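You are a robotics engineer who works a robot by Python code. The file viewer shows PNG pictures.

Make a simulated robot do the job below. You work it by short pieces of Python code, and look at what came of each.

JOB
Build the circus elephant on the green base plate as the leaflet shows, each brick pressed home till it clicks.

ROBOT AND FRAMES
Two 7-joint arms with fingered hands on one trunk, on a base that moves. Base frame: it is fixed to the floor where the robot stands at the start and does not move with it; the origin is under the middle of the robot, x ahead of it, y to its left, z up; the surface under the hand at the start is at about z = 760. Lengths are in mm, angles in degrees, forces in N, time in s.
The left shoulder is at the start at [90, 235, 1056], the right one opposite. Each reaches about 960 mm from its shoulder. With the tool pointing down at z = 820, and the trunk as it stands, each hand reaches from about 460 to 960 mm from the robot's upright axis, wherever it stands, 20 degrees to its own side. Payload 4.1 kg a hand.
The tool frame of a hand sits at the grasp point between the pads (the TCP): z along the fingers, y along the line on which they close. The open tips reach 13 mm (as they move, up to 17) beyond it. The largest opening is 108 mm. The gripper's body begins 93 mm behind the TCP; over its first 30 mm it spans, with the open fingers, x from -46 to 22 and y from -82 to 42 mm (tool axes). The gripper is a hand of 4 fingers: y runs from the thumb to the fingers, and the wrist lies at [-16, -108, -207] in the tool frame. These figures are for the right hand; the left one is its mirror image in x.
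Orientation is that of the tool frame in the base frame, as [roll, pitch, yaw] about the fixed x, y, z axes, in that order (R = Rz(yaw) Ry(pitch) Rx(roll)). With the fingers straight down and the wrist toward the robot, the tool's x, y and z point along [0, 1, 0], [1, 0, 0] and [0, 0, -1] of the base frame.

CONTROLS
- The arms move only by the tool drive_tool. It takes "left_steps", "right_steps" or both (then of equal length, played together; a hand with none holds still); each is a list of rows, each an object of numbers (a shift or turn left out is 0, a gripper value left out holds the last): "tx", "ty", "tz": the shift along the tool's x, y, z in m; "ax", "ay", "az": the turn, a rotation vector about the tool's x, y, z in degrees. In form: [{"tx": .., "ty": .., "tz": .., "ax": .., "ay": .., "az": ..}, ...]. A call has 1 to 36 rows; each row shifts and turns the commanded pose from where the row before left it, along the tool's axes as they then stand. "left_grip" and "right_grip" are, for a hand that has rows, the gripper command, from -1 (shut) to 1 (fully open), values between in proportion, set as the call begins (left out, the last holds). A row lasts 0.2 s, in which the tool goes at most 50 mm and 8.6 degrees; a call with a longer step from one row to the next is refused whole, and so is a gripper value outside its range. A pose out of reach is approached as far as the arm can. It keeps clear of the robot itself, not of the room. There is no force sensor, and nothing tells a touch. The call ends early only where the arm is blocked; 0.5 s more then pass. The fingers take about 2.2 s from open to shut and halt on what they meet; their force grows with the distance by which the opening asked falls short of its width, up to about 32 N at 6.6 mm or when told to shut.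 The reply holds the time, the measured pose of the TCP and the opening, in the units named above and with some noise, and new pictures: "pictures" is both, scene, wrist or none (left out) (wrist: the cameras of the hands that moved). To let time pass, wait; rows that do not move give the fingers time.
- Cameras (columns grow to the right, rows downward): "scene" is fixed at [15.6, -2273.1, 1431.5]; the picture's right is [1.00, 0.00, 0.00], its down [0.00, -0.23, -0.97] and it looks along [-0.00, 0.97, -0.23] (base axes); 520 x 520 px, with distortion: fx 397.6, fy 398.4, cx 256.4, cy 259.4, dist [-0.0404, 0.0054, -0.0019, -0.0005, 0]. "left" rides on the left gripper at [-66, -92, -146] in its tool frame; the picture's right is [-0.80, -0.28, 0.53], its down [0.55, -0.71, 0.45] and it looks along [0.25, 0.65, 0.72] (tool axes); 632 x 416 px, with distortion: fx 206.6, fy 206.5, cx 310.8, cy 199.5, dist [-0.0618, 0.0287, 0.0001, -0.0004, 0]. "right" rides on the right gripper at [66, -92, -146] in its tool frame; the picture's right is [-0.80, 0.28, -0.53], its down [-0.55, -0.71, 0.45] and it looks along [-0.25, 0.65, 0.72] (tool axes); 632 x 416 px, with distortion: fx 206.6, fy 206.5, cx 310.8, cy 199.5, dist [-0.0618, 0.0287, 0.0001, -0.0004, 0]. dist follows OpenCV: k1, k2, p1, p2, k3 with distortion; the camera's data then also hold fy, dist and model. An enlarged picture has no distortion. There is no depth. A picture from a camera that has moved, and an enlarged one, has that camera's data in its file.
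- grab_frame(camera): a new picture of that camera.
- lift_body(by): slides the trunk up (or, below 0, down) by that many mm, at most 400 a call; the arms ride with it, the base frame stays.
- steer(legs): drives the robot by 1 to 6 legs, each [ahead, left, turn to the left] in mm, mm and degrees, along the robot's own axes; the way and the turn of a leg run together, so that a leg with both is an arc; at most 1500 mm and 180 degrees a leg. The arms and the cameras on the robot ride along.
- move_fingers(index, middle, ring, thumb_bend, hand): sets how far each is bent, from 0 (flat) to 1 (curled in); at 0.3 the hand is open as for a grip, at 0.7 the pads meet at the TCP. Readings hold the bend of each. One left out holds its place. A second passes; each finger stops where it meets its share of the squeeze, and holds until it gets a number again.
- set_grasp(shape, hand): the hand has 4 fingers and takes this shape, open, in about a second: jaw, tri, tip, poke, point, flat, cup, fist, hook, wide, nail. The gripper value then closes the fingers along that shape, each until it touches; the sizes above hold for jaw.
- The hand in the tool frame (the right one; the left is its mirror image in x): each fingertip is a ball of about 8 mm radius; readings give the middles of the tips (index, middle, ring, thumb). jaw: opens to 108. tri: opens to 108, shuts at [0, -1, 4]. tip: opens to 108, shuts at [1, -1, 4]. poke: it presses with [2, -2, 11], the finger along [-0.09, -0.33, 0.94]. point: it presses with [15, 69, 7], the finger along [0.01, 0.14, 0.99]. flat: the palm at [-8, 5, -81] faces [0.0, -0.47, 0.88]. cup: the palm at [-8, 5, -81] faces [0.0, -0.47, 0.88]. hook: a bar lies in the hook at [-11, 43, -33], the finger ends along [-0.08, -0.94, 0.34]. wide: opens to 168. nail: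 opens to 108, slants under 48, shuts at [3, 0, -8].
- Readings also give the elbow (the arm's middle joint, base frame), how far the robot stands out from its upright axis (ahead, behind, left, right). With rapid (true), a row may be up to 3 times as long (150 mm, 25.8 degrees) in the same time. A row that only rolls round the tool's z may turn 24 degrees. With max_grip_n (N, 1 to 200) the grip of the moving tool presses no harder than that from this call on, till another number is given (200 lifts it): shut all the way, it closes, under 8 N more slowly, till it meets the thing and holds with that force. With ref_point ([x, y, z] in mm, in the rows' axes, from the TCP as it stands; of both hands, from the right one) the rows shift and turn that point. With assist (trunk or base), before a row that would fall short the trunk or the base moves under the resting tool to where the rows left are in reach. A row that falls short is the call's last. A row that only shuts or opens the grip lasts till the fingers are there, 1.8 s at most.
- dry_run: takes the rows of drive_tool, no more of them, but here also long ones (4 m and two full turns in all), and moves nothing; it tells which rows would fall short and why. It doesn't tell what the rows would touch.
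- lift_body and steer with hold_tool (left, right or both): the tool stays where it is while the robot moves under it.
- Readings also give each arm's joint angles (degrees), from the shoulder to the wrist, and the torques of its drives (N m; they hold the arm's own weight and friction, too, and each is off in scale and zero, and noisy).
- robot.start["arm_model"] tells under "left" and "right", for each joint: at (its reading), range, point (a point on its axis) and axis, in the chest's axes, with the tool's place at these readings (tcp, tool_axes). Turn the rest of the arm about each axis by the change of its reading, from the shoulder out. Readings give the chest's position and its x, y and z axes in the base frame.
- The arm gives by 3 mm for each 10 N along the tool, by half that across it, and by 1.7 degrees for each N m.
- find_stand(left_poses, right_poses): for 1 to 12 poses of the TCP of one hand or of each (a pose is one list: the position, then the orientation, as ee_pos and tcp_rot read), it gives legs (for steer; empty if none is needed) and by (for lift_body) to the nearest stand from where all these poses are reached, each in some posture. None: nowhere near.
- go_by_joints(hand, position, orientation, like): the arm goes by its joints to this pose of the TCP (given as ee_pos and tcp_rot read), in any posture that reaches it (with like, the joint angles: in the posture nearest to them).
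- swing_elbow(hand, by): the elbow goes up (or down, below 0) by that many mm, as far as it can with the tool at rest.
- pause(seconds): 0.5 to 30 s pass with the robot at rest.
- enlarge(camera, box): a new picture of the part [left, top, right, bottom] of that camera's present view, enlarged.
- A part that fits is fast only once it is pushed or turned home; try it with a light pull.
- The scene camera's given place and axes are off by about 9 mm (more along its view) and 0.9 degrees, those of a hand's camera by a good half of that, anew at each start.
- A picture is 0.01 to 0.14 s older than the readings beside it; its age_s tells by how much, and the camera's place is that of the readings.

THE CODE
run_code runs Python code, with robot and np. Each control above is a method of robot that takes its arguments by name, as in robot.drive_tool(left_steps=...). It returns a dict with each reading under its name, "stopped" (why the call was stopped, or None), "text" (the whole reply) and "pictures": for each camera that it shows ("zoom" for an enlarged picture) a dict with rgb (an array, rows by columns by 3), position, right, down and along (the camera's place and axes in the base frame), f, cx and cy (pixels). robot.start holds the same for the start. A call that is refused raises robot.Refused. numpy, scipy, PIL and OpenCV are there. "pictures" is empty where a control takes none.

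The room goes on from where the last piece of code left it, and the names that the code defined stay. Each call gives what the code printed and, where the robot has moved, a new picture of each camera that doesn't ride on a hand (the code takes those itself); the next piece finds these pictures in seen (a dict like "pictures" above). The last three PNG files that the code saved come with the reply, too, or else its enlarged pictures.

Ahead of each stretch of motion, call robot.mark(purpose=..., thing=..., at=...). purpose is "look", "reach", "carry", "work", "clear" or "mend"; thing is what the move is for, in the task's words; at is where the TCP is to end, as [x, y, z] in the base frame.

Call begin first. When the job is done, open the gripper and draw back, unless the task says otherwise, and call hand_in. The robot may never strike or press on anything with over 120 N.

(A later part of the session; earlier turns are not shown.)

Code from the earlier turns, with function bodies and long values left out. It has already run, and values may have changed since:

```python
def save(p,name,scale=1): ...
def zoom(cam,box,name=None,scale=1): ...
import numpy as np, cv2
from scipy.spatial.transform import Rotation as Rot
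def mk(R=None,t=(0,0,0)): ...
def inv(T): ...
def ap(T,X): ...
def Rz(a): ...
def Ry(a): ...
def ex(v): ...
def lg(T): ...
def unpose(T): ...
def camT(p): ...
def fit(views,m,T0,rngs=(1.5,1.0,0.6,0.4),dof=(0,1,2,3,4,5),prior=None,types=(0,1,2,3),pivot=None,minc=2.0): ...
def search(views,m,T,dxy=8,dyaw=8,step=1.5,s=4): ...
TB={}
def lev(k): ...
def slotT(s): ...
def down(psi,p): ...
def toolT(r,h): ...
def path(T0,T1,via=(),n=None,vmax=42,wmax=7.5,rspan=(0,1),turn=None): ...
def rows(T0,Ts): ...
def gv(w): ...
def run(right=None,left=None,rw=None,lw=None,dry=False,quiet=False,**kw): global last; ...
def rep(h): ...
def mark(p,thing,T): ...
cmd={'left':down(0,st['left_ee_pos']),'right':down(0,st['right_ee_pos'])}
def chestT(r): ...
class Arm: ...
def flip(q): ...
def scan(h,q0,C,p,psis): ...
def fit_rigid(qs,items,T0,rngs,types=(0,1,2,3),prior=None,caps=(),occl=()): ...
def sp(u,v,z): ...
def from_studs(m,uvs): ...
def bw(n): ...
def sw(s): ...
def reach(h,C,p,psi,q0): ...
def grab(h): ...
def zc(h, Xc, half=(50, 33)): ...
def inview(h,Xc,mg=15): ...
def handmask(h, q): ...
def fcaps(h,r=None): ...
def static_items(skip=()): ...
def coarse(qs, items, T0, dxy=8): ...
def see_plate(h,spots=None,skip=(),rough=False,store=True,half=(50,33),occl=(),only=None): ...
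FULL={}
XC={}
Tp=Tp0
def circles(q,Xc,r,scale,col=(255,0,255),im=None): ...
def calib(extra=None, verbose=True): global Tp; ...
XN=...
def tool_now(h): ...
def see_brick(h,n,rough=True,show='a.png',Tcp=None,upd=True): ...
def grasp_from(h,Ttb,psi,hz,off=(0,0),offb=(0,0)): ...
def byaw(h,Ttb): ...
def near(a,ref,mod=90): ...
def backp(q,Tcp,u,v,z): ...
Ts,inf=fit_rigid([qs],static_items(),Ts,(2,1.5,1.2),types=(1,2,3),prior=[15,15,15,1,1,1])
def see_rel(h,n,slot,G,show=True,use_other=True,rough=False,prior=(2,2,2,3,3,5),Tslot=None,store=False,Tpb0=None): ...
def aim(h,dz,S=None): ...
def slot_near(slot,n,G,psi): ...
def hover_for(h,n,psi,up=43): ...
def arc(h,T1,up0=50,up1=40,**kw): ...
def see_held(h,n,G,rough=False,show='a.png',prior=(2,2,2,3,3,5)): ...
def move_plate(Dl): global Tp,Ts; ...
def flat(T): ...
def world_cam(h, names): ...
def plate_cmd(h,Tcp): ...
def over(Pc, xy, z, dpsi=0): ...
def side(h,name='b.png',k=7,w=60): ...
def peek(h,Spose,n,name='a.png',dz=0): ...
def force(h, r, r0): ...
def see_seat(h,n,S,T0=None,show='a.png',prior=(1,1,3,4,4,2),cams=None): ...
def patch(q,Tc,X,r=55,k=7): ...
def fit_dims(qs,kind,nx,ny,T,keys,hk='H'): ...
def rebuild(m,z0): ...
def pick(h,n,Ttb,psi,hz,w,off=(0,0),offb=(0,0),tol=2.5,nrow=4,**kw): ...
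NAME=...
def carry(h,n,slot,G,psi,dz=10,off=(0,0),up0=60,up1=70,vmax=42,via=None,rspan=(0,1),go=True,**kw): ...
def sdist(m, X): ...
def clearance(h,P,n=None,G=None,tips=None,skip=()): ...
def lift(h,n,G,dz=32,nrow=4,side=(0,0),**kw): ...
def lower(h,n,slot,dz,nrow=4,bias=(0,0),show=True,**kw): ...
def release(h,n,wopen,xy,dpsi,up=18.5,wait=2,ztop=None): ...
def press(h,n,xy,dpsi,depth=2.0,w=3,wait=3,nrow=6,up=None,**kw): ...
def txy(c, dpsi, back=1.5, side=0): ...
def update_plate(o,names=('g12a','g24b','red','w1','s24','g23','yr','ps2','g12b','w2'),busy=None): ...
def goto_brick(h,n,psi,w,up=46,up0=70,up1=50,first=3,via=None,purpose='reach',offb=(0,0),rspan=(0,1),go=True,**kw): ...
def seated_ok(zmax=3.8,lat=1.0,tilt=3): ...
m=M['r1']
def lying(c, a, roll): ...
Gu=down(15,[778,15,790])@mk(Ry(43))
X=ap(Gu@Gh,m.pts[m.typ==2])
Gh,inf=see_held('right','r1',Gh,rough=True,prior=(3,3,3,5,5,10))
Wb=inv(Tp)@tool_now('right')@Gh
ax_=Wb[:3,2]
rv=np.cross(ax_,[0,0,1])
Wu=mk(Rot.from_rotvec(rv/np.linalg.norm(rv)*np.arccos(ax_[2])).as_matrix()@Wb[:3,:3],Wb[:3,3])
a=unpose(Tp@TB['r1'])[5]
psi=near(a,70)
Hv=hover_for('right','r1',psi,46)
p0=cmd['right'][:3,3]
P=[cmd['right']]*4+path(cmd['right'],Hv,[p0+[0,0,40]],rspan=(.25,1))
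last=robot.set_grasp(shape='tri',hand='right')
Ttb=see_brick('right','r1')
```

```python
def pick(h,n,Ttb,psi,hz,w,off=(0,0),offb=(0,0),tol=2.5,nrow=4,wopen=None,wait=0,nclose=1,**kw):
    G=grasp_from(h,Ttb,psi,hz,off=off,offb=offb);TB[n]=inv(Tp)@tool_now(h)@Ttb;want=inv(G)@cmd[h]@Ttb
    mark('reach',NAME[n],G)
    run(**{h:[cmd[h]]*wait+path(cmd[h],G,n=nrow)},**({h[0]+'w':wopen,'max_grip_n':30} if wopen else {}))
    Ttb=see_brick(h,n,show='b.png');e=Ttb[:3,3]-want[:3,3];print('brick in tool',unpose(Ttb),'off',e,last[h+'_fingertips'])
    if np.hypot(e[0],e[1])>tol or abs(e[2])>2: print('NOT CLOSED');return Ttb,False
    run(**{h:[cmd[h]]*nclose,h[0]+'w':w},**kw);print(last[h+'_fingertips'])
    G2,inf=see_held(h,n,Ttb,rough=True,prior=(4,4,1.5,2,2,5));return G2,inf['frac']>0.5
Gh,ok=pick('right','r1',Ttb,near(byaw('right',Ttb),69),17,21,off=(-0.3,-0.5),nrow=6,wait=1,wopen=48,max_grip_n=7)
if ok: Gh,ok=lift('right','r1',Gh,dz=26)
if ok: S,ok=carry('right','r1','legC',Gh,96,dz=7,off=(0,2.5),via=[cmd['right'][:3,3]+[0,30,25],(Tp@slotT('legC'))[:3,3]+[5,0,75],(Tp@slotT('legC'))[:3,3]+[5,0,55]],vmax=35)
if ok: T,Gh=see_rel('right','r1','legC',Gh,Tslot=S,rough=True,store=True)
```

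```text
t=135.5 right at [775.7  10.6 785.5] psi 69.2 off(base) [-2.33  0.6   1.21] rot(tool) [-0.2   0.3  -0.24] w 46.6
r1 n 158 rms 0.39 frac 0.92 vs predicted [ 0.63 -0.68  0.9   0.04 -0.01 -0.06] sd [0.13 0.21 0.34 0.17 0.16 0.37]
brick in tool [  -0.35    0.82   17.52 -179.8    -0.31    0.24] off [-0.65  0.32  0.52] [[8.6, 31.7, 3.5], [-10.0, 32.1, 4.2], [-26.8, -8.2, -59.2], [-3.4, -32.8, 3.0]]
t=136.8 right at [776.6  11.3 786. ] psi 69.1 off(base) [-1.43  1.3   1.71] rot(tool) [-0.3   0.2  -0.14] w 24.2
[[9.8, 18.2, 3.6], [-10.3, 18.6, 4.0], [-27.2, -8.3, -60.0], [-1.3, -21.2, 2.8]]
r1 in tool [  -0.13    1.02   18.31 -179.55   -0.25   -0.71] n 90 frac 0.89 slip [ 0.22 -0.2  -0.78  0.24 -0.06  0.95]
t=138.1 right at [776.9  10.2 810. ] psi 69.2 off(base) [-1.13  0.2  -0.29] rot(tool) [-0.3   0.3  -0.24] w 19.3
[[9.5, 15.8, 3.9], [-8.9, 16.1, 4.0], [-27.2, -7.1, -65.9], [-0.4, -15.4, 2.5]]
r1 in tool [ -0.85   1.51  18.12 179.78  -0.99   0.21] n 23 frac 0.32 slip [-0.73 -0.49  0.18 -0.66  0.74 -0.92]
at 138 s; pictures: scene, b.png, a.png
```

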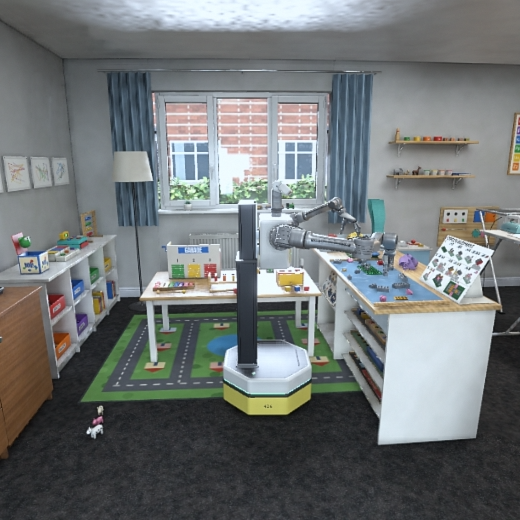

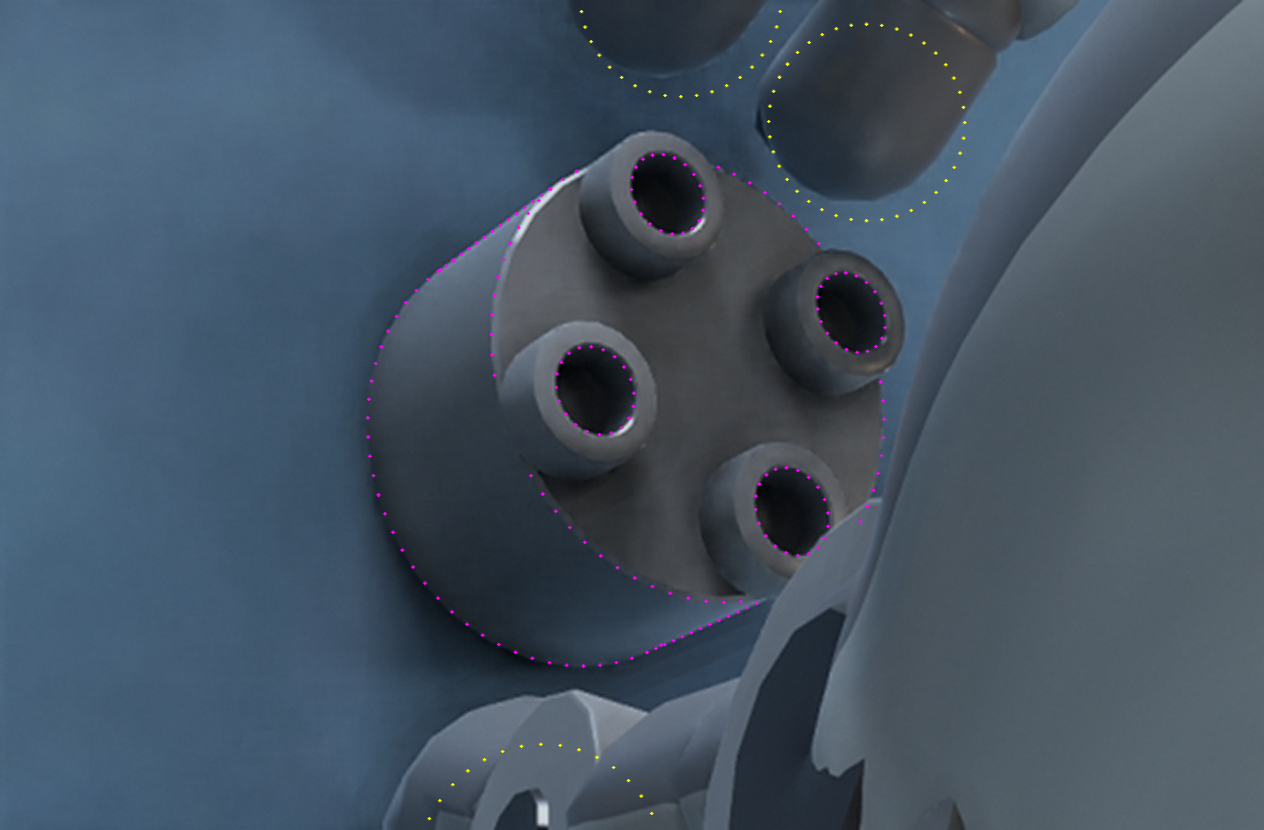

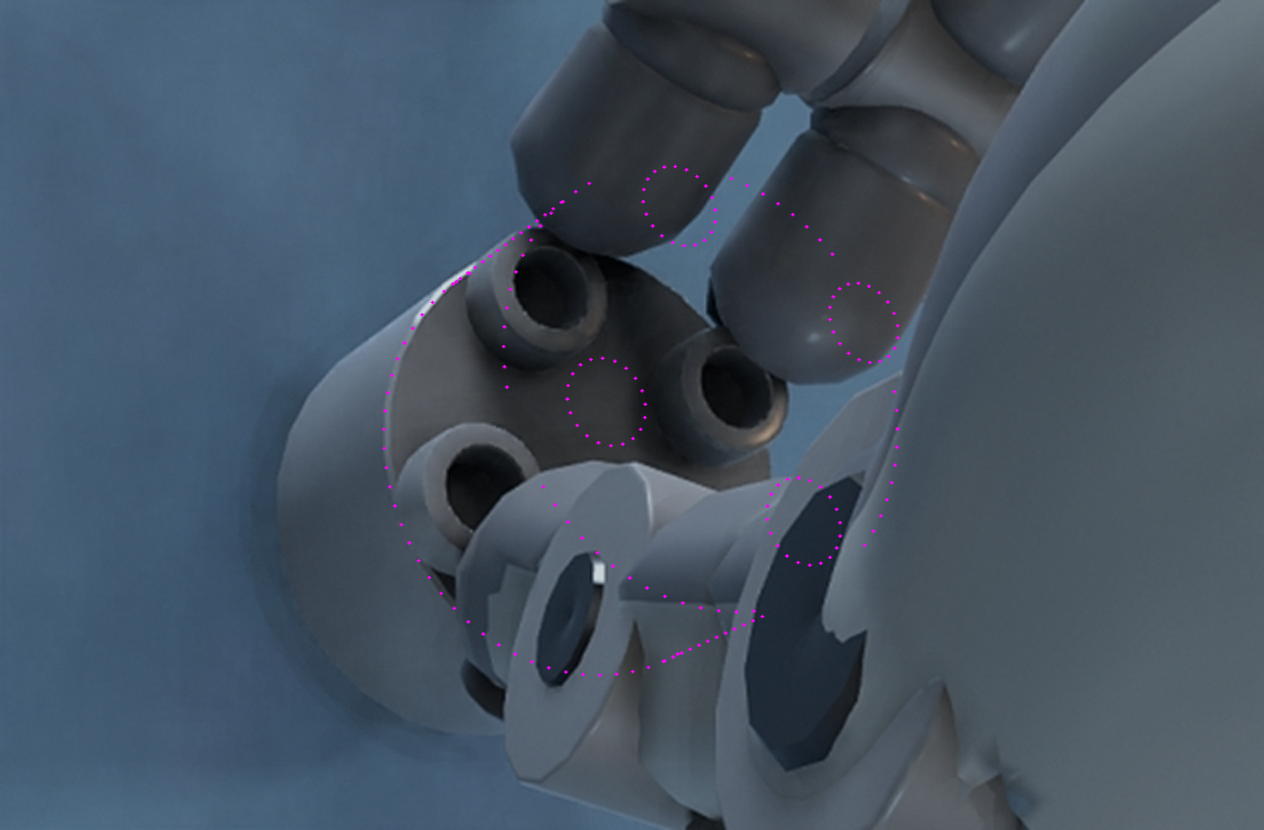

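```python
Ttb=see_brick('right','r1');print(unpose(Ttb));side('right',k=8,w=50)
```

```text
r1 n 26 rms 0.49 frac 0.30 vs predicted [-3.18 -5.26  0.01 -0.    0.    1.23] sd [0.32 0.61 0.97 0.2  0.2  1.59]
[  -3.28    5.92   43.4  -179.8    -0.34   -1.1 ]
at 138 s; pictures: a.png, b.png
```

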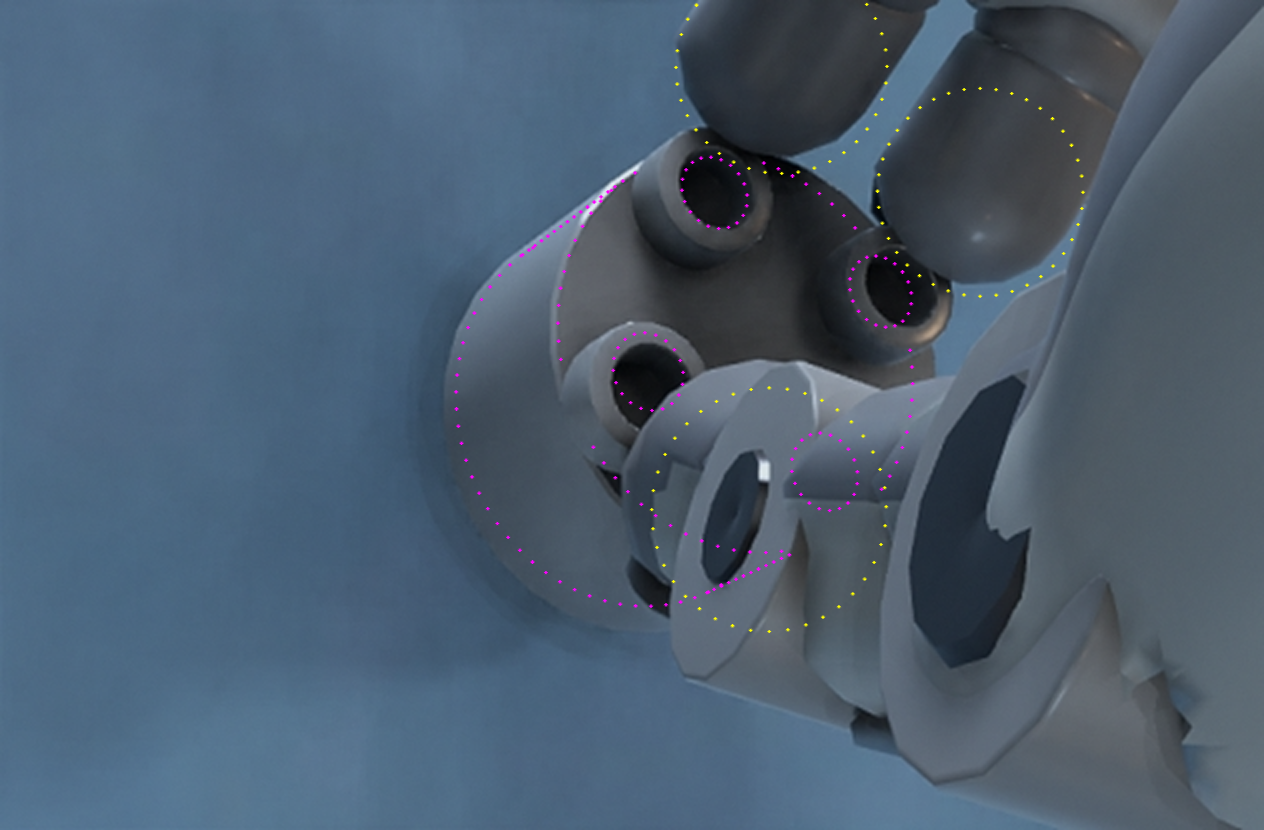

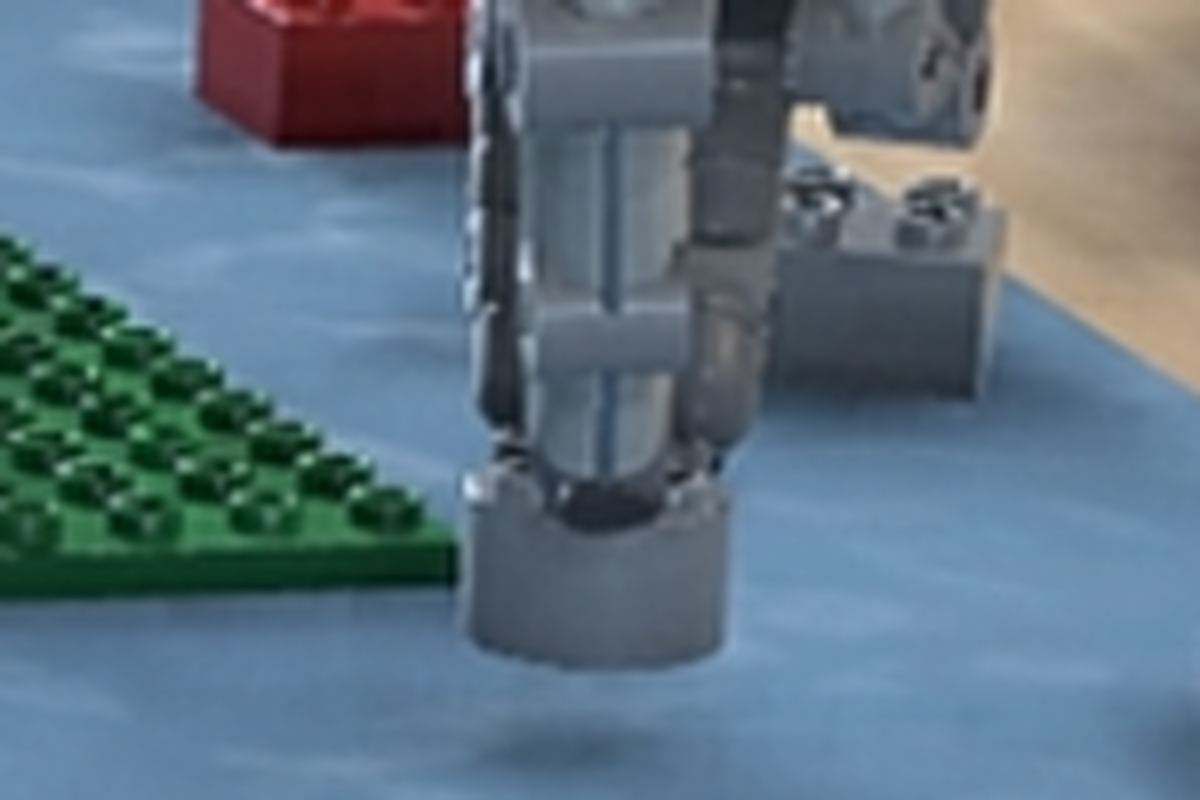

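```python
best=None
for z in (28,31,34,37):
    G0=Gh.copy();G0[:3,3]=[0,1.5,z];G1,inf=see_held('right','r1',G0,rough=True,show=None,prior=(4,4,4,8,8,8))
    if best is None or inf['n']>best[0]: best=(inf['n'],G1)
Gh,inf=see_held('right','r1',best[1]);print(ap(inv(Gh),last['right_fingertips']))
```

```text
r1 in tool [  0.97  -1.27  30.23 179.48  -0.85  -3.34] n 72 frac 0.84 slip [ 1.    2.78 -2.2  -0.36 -0.17  3.55]
r1 in tool [  0.91  -1.34  30.17 179.52  -0.85  -3.38] n 71 frac 0.84 slip [ 0.89  2.84  0.85 -0.32 -0.16  3.58]
r1 in tool [  0.82  -1.16  30.59 179.7   -0.77  -3.32] n 70 frac 0.83 slip [ 0.75  2.65  3.44 -0.13 -0.23  3.52]
r1 in tool [   0.44   -0.44   32.34 -179.86   -0.41   -3.15] n 69 frac 0.82 slip [ 0.35  1.92  4.68  0.32 -0.58  3.36]
r1 in tool [  0.92  -1.35  30.19 179.59  -0.83  -3.36] n 70 frac 0.82 slip [-0.04  0.08  0.05  0.11 -0.02  0.02]
[[  7.18 -17.81  26.27]
 [-11.21 -17.03  25.91]
 [-29.12   6.71  95.73]
 [ -0.9   13.91  27.78]]
at 138 s; pictures: a.png
```

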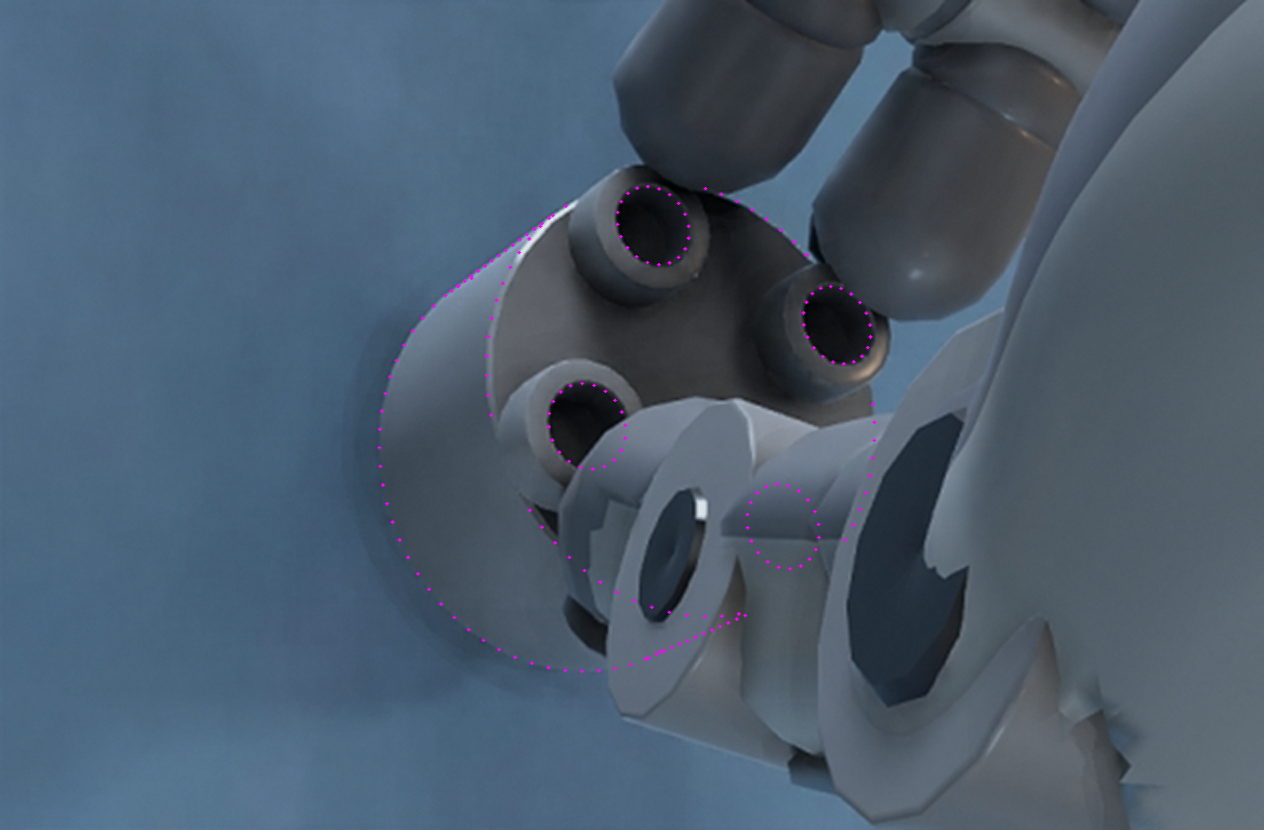

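```python
Wb=cmd['right']@Gh;zb=(inv(Tp)@tool_now('right')@Gh)[2,3];print(zb)
A=mk(t=[0,0,-(zb-0.3)])@cmd['right'];mark('mend',NAME['r1']+': grip anew',A)
run(path(cmd['right'],A,n=3))
TB['r1']=flat(inv(Tp)@A@Gh);Ttb=inv(A)@mk(t=[0,0,-zb])@Wb
Gh,ok=pick('right','r1',Ttb,near(byaw('right',Ttb),69),17,20,off=(-0.3,-0.5),nrow=3,wait=3,wopen=44,nclose=9,tol=3,max_grip_n=7)
```

```text
12.583768940424541
t=139.0 right at [776.6   9.5 798.7] psi 69.1 off(base) [-1.43 -0.5   0.7 ] rot(tool) [-0.2   0.3  -0.14] w 20.1
t=141.7 right at [775.9   8.5 786.1] psi 72.5 off(base) [-0.92 -0.01  1.58] rot(tool) [ 0.2   0.4  -0.18] w 41.4
r1 n 69 rms 0.53 frac 0.50 vs predicted [-0.61  1.65 -0.37  0.01  0.03 -0.27] sd [0.25 0.43 0.74 0.19 0.18 0.68]
brick in tool [  0.17  -2.14  11.59 179.23  -0.9    0.28] off [-0.13 -2.64 -5.41] [[8.6, 28.7, 5.2], [-8.4, 29.2, 4.5], [-27.5, -7.3, -59.5], [-1.9, -30.3, 3.6]]
NOT CLOSED
at 142 s; pictures: scene, b.png
```

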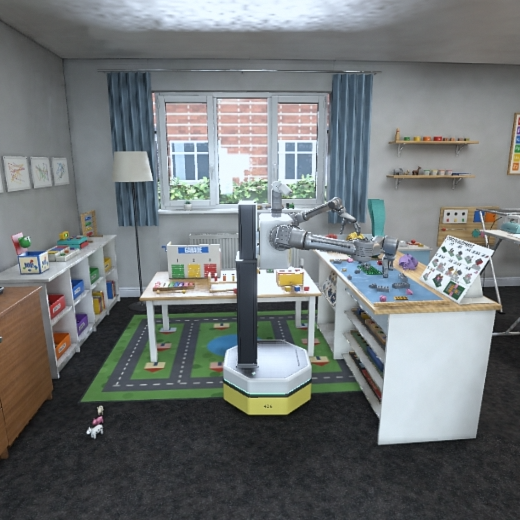

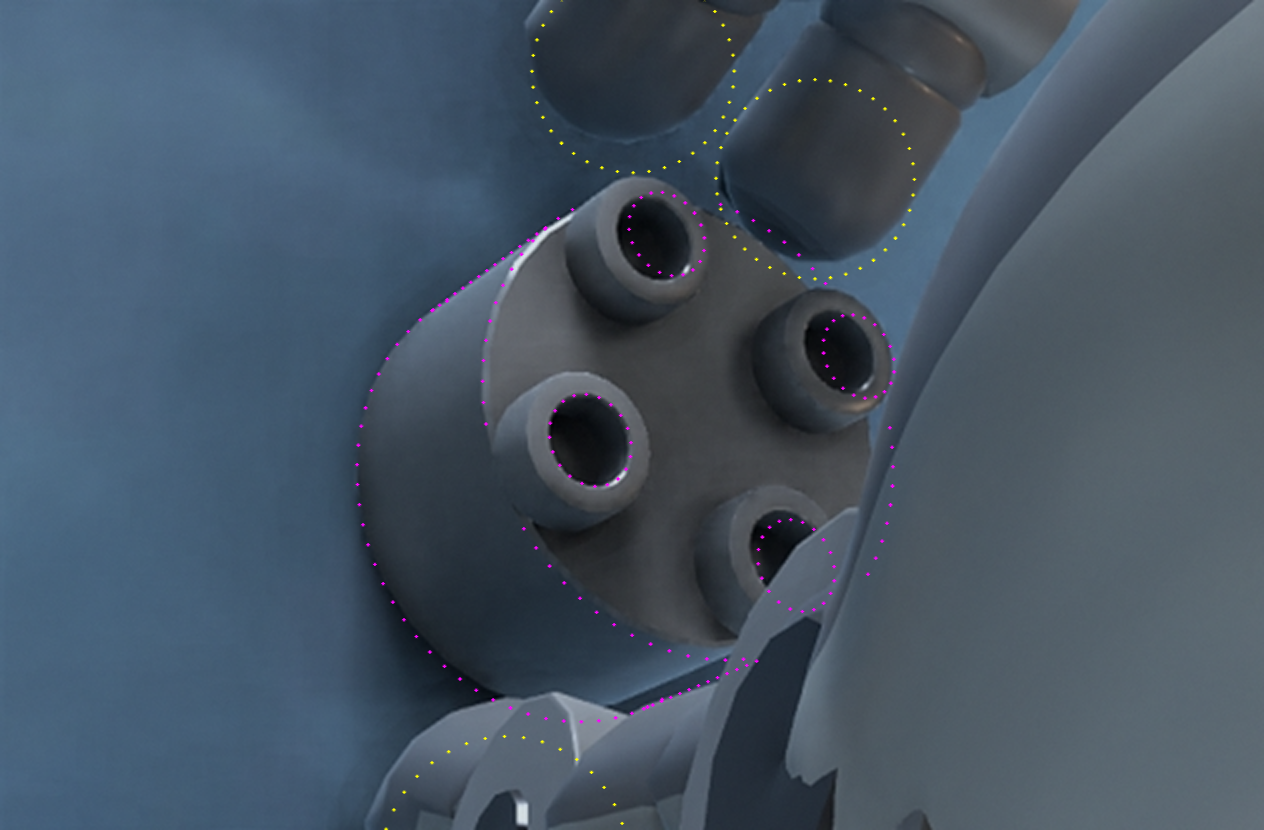

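```python
def tool_now(h):
    a=toolT(last,h);b=camT(FULL[h])@inv(XN[h])
    if np.linalg.norm(a[:3,3]-b[:3,3])>3.5 or FULL[h].get('t')!=last['t']: grab(h);b=camT(FULL[h])@inv(XN[h])
    return a@ex(0.5*lg(inv(a)@b))
def grab(h):
    p=robot.grab_frame(camera=h)['pictures'][h];p['t']=last['t'];FULL[h]=p;return p
TB['r1']=flat(TB['r1']);Ttb=see_brick('right','r1',show='b.png');print(unpose(Ttb))
if np.hypot(*Ttb[:2,3])<2.5 and abs(Ttb[2,3]-17)<2:
    run([cmd['right']]*9,rw=20,max_grip_n=7);print(last['right_fingertips'])
    Gh,inf=see_held('right','r1',Ttb,rough=True,prior=(4,4,1.5,2,2,5))
    tp=np.array(last['right_fingertips']);sp=tp[:2,1].mean()-tp[3,1];print('spacing',sp)
    if sp<39 and inf['frac']>.6: Gh,ok=lift('right','r1',Gh,dz=26)
```

```text
r1 n 135 rms 0.37 frac 0.89 vs predicted [-2.28 -1.61  0.36  0.03 -0.02  1.74] sd [0.15 0.23 0.39 0.18 0.17 0.4 ]
[ -1.54   1.14  17.46 179.79  -0.37  -1.72]
t=144.7 right at [775.8   8.5 786. ] psi 72.4 off(base) [-1.02 -0.01  1.48] rot(tool) [ 0.2   0.4  -0.08] w 18.6
[[10.6, 16.9, 4.5], [-10.0, 17.6, 3.5], [-27.2, -6.7, -61.8], [-1.2, -18.3, 3.1]]
r1 in tool [  0.77  -1.71  17.47 179.86  -0.39 -10.57] n 6 frac 0.05 slip [ 2.39  2.78  0.01  0.   -0.01  8.84]
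spacing 35.55
at 145 s; pictures: scene, b.png, a.png
```

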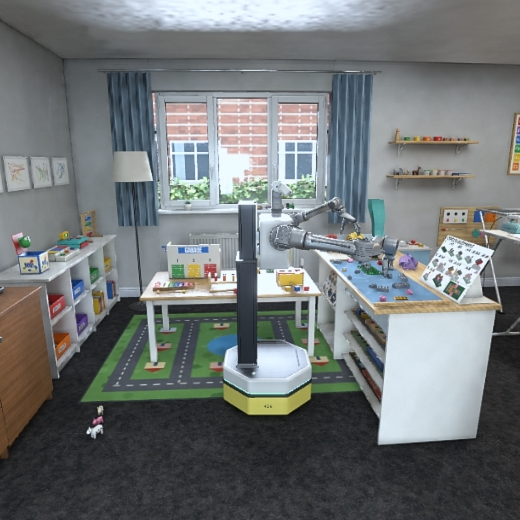

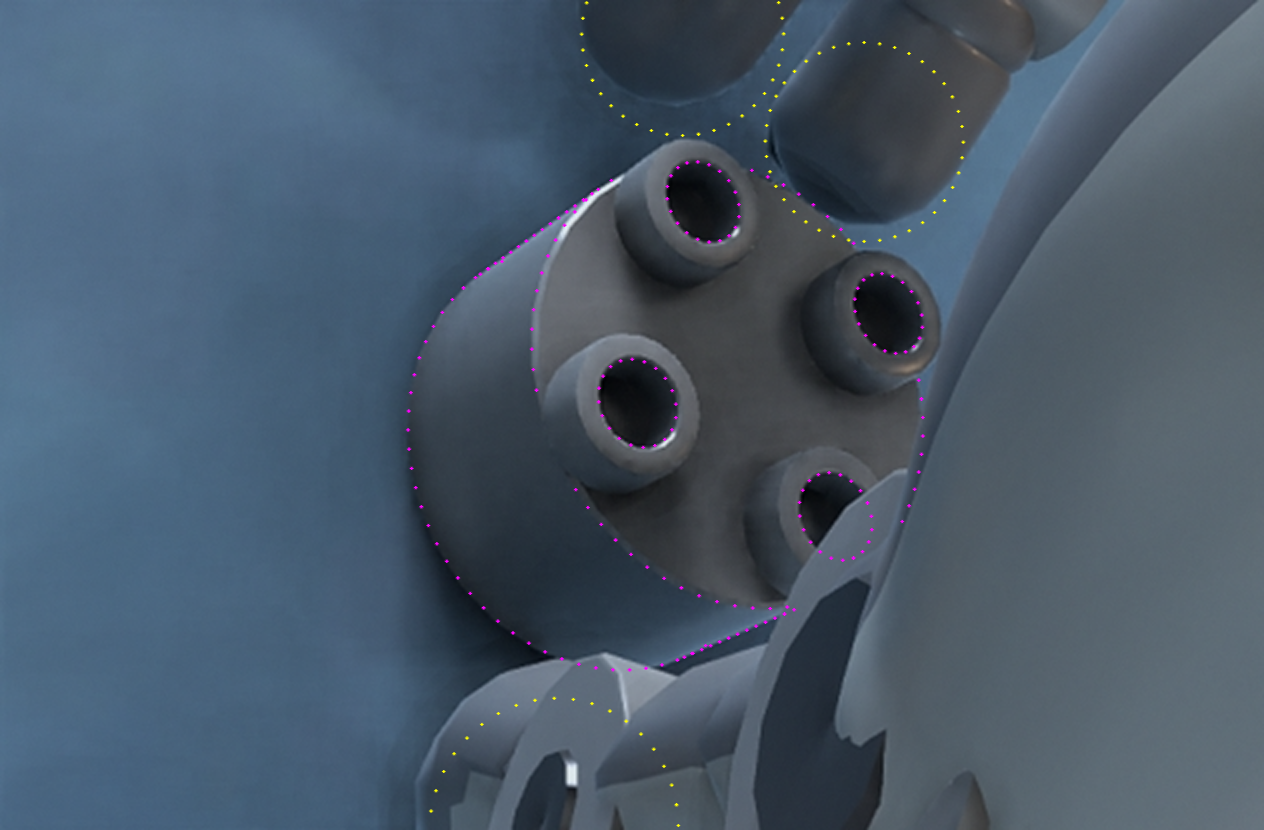

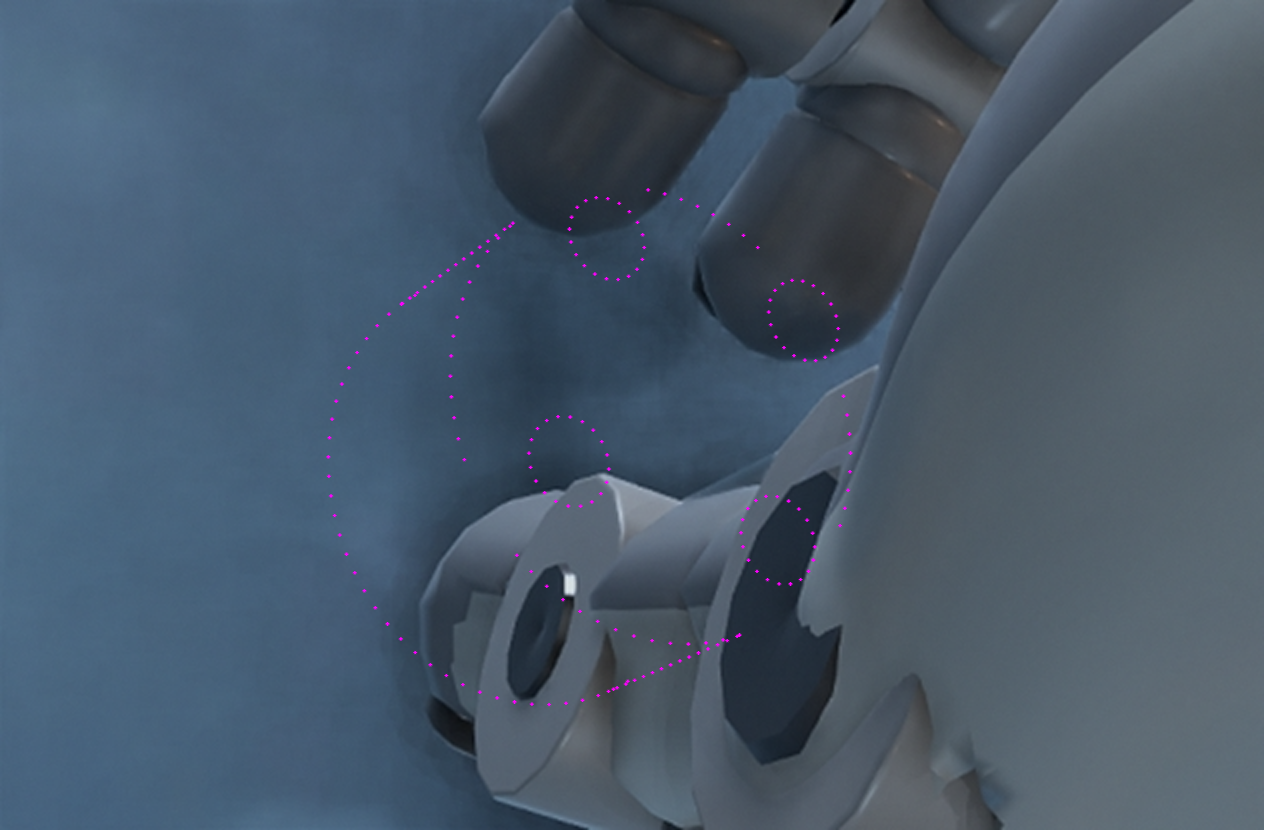

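```python
zoom('scene',[350,240,450,340],'a.png',2);save(grab('right'),'b.png',2);save(grab('left'),'c.png',2)
```

```text
at 145 s; pictures: a.png, b.png, c.png
```

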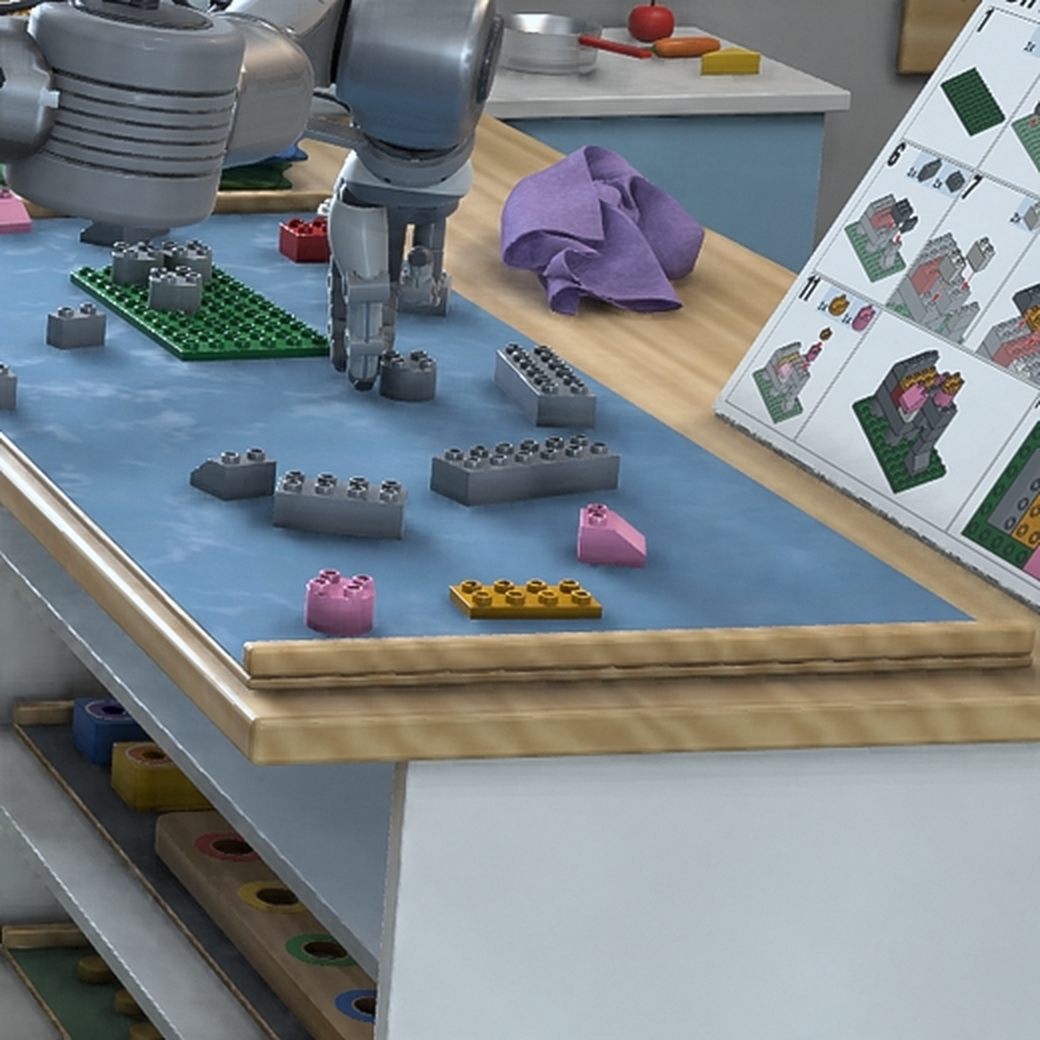

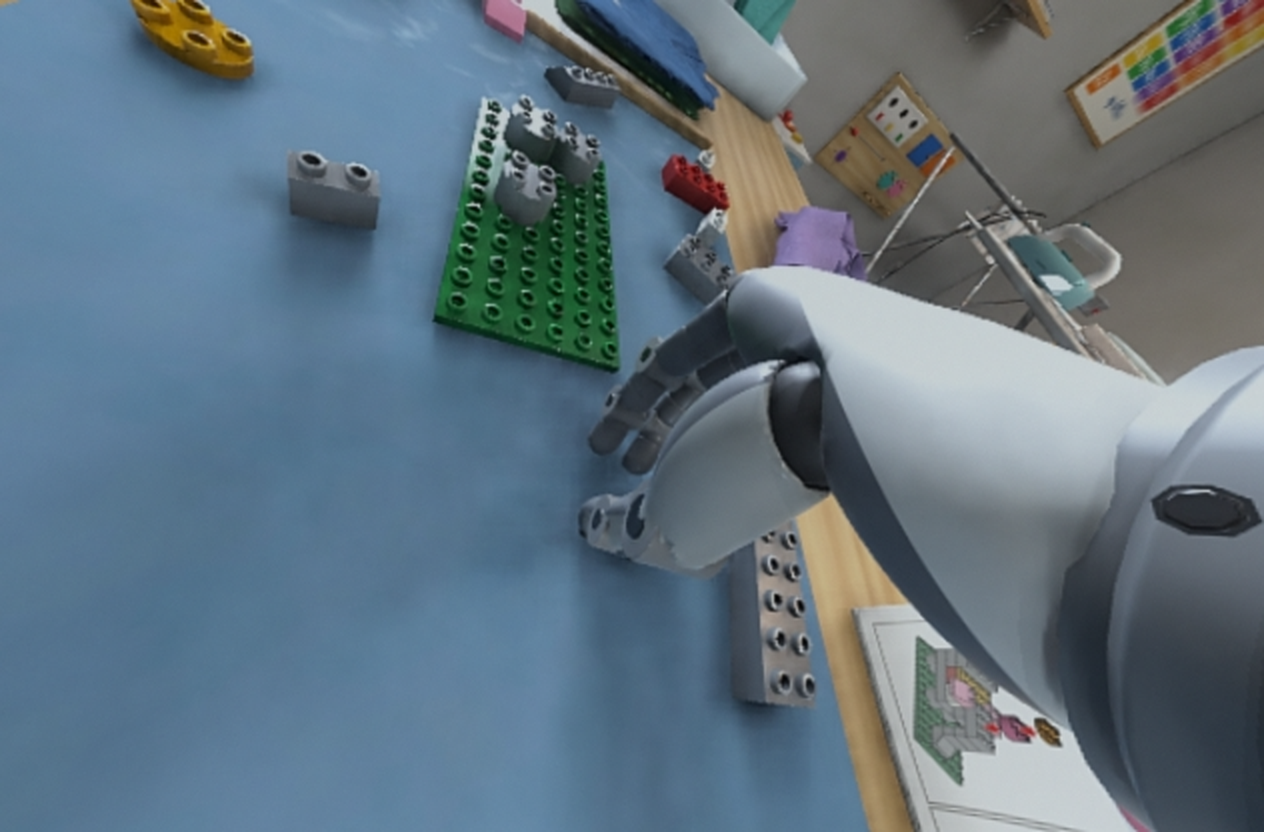

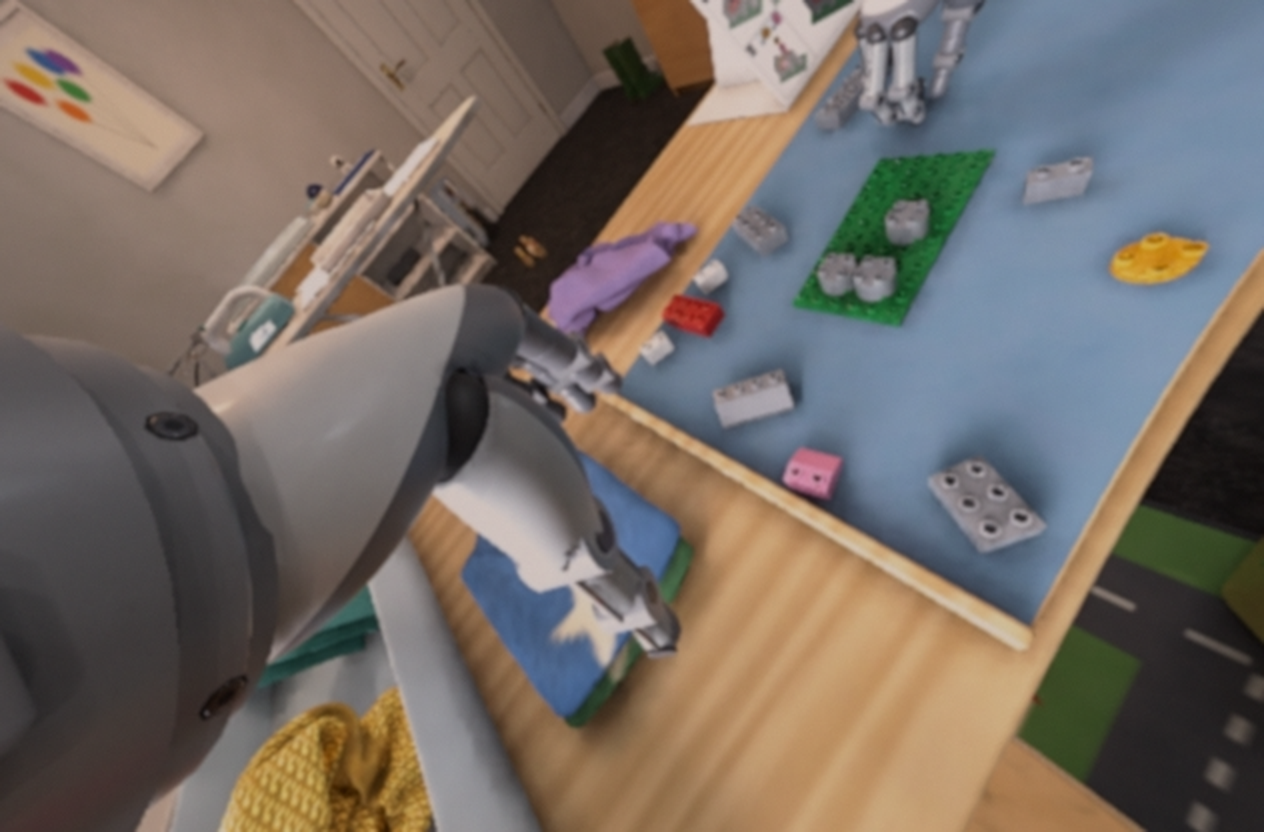

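```python
qs=zoom('scene',[350,240,450,340])
def sp2(q,u,v,z): return backp(q,Ts,u,v,z)
P=np.array([sp2(qs,u/2,v/2,23.4) for u,v in ((394,355),(422,354),(425,363),(397,364))]);d=P[1]-P[0]+P[2]-P[3];c=P.mean(0)
TB['r1'],inf=fit([dict(q=qs,Tc=Ts)],m,mk(Rz(np.degrees(np.arctan2(d[1],d[0]))),[c[0],c[1],0]),(2,1.5,1),dof=(0,1,5),types=(1,2,3),prior=[3,3,3,3,3,4]);print(unpose(Tp@TB['r1']),inf['frac'])
a=unpose(Tp@TB['r1'])[5];psi=near(a,75);Hv=hover_for('right','r1',psi,46);p0=cmd['right'][:3,3]
P=path(cmd['right'],Hv,[p0+[0,0,35],p0+[0,0,35]],n=6,rspan=(.4,1));print(psi,run(P,dry=True)[:22],clearance('right',P))
mark('mend',NAME['r1']+': grip anew',Hv);run(P);last=robot.set_grasp(shape='tip',hand='right')
grab('right');Tc=inv(tool_now('right')@XC['right'])@Tp;v=[dict(q=handmask('right',zc('right',ap(Tc@TB['r1'],[0,0,12]))),Tc=Tc)]
TB['r1'],s=search(v,m,TB['r1'],10,45);Ttb=see_brick('right','r1');print(unpose(Ttb),byaw('right',Ttb))
```

```text
[796.78  -9.93 767.3    0.06  -0.     6.04] 0.5145631067961165
96.04327899789646 every row is in reach
 tip-r1:1 tip-r1:7 tip-r1:14 tip-r1:14 tip-r1:13 tip-r1:11
t=146.6 right at [795.3 -11.1 814.1] psi 96.3 off(base) [-1.48 -1.17  0.8 ] rot(tool) [-0.2   0.   -0.26] w 19.1
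r1 n 170 rms 0.34 frac 0.90 vs predicted [-0.3  -0.11 -0.   -0.05 -0.03  4.02] sd [0.12 0.25 0.42 0.18 0.17 0.4 ]
[  -1.94    5.54   46.01  179.75    0.15 -173.4 ] -0.5568581770009118
at 148 s; pictures: scene, a.png
```

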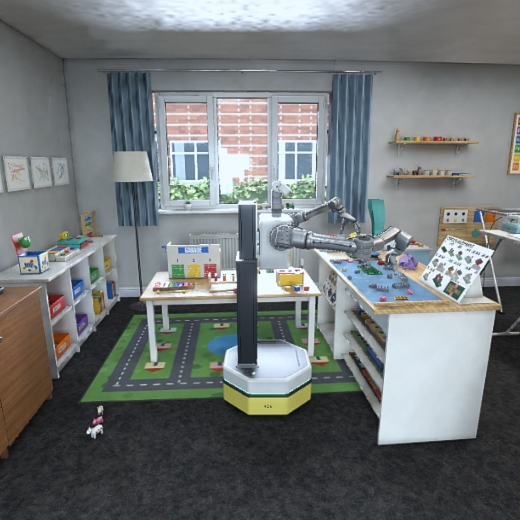

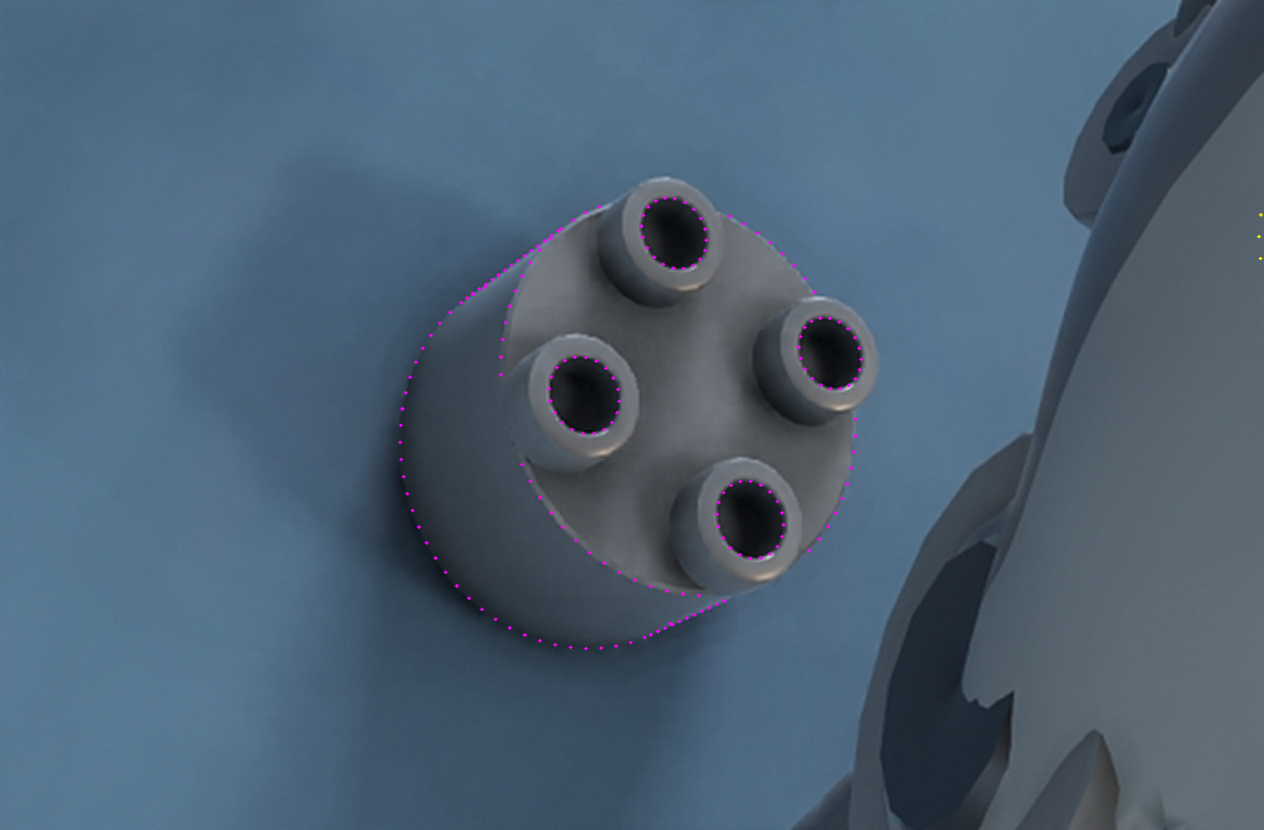

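```python
Gh,ok=pick('right','r1',Ttb,near(byaw('right',Ttb),90),16.5,21,off=(0.2,-0.3),nrow=6,wait=1,wopen=48,nclose=7,tol=1.8,max_grip_n=6)
if ok: Gh,ok=lift('right','r1',Gh,dz=26)
```

```text
t=150.2 right at [796.1  -6.6 784.8] psi 89.6 off(base) [-1.81 -2.09  1.01] rot(tool) [ 0.    0.1  -0.16] w 47.3
r1 n 158 rms 0.42 frac 0.91 vs predicted [ 0.87 -0.18  0.21 -0.03  0.01 -0.16] sd [0.14 0.21 0.36 0.17 0.16 0.35]
brick in tool [  -0.12    1.2    17.04  179.98    0.23 -179.83] off [0.08 0.9  0.54] [[-0.2, 31.2, 3.7], [-9.0, -4.1, -51.1], [-27.2, -8.4, -60.0], [-2.6, -31.9, 2.3]]
t=152.2 right at [796.5  -4.4 784.4] psi 89.7 off(base) [-1.41  0.11  0.61] rot(tool) [ 0.    0.1  -0.26] w 18.7
[[0.2, 17.4, 3.2], [-10.2, -4.8, -51.1], [-27.2, -8.4, -60.0], [-1.3, -18.6, 3.4]]
r1 in tool [ -1.85  -1.02  17.17 179.68  -0.02 177.64] n 9 frac 0.08 slip [ 1.74 -2.21 -0.14 -0.3   0.24  2.53]
at 152 s; pictures: scene, b.png, a.png
```

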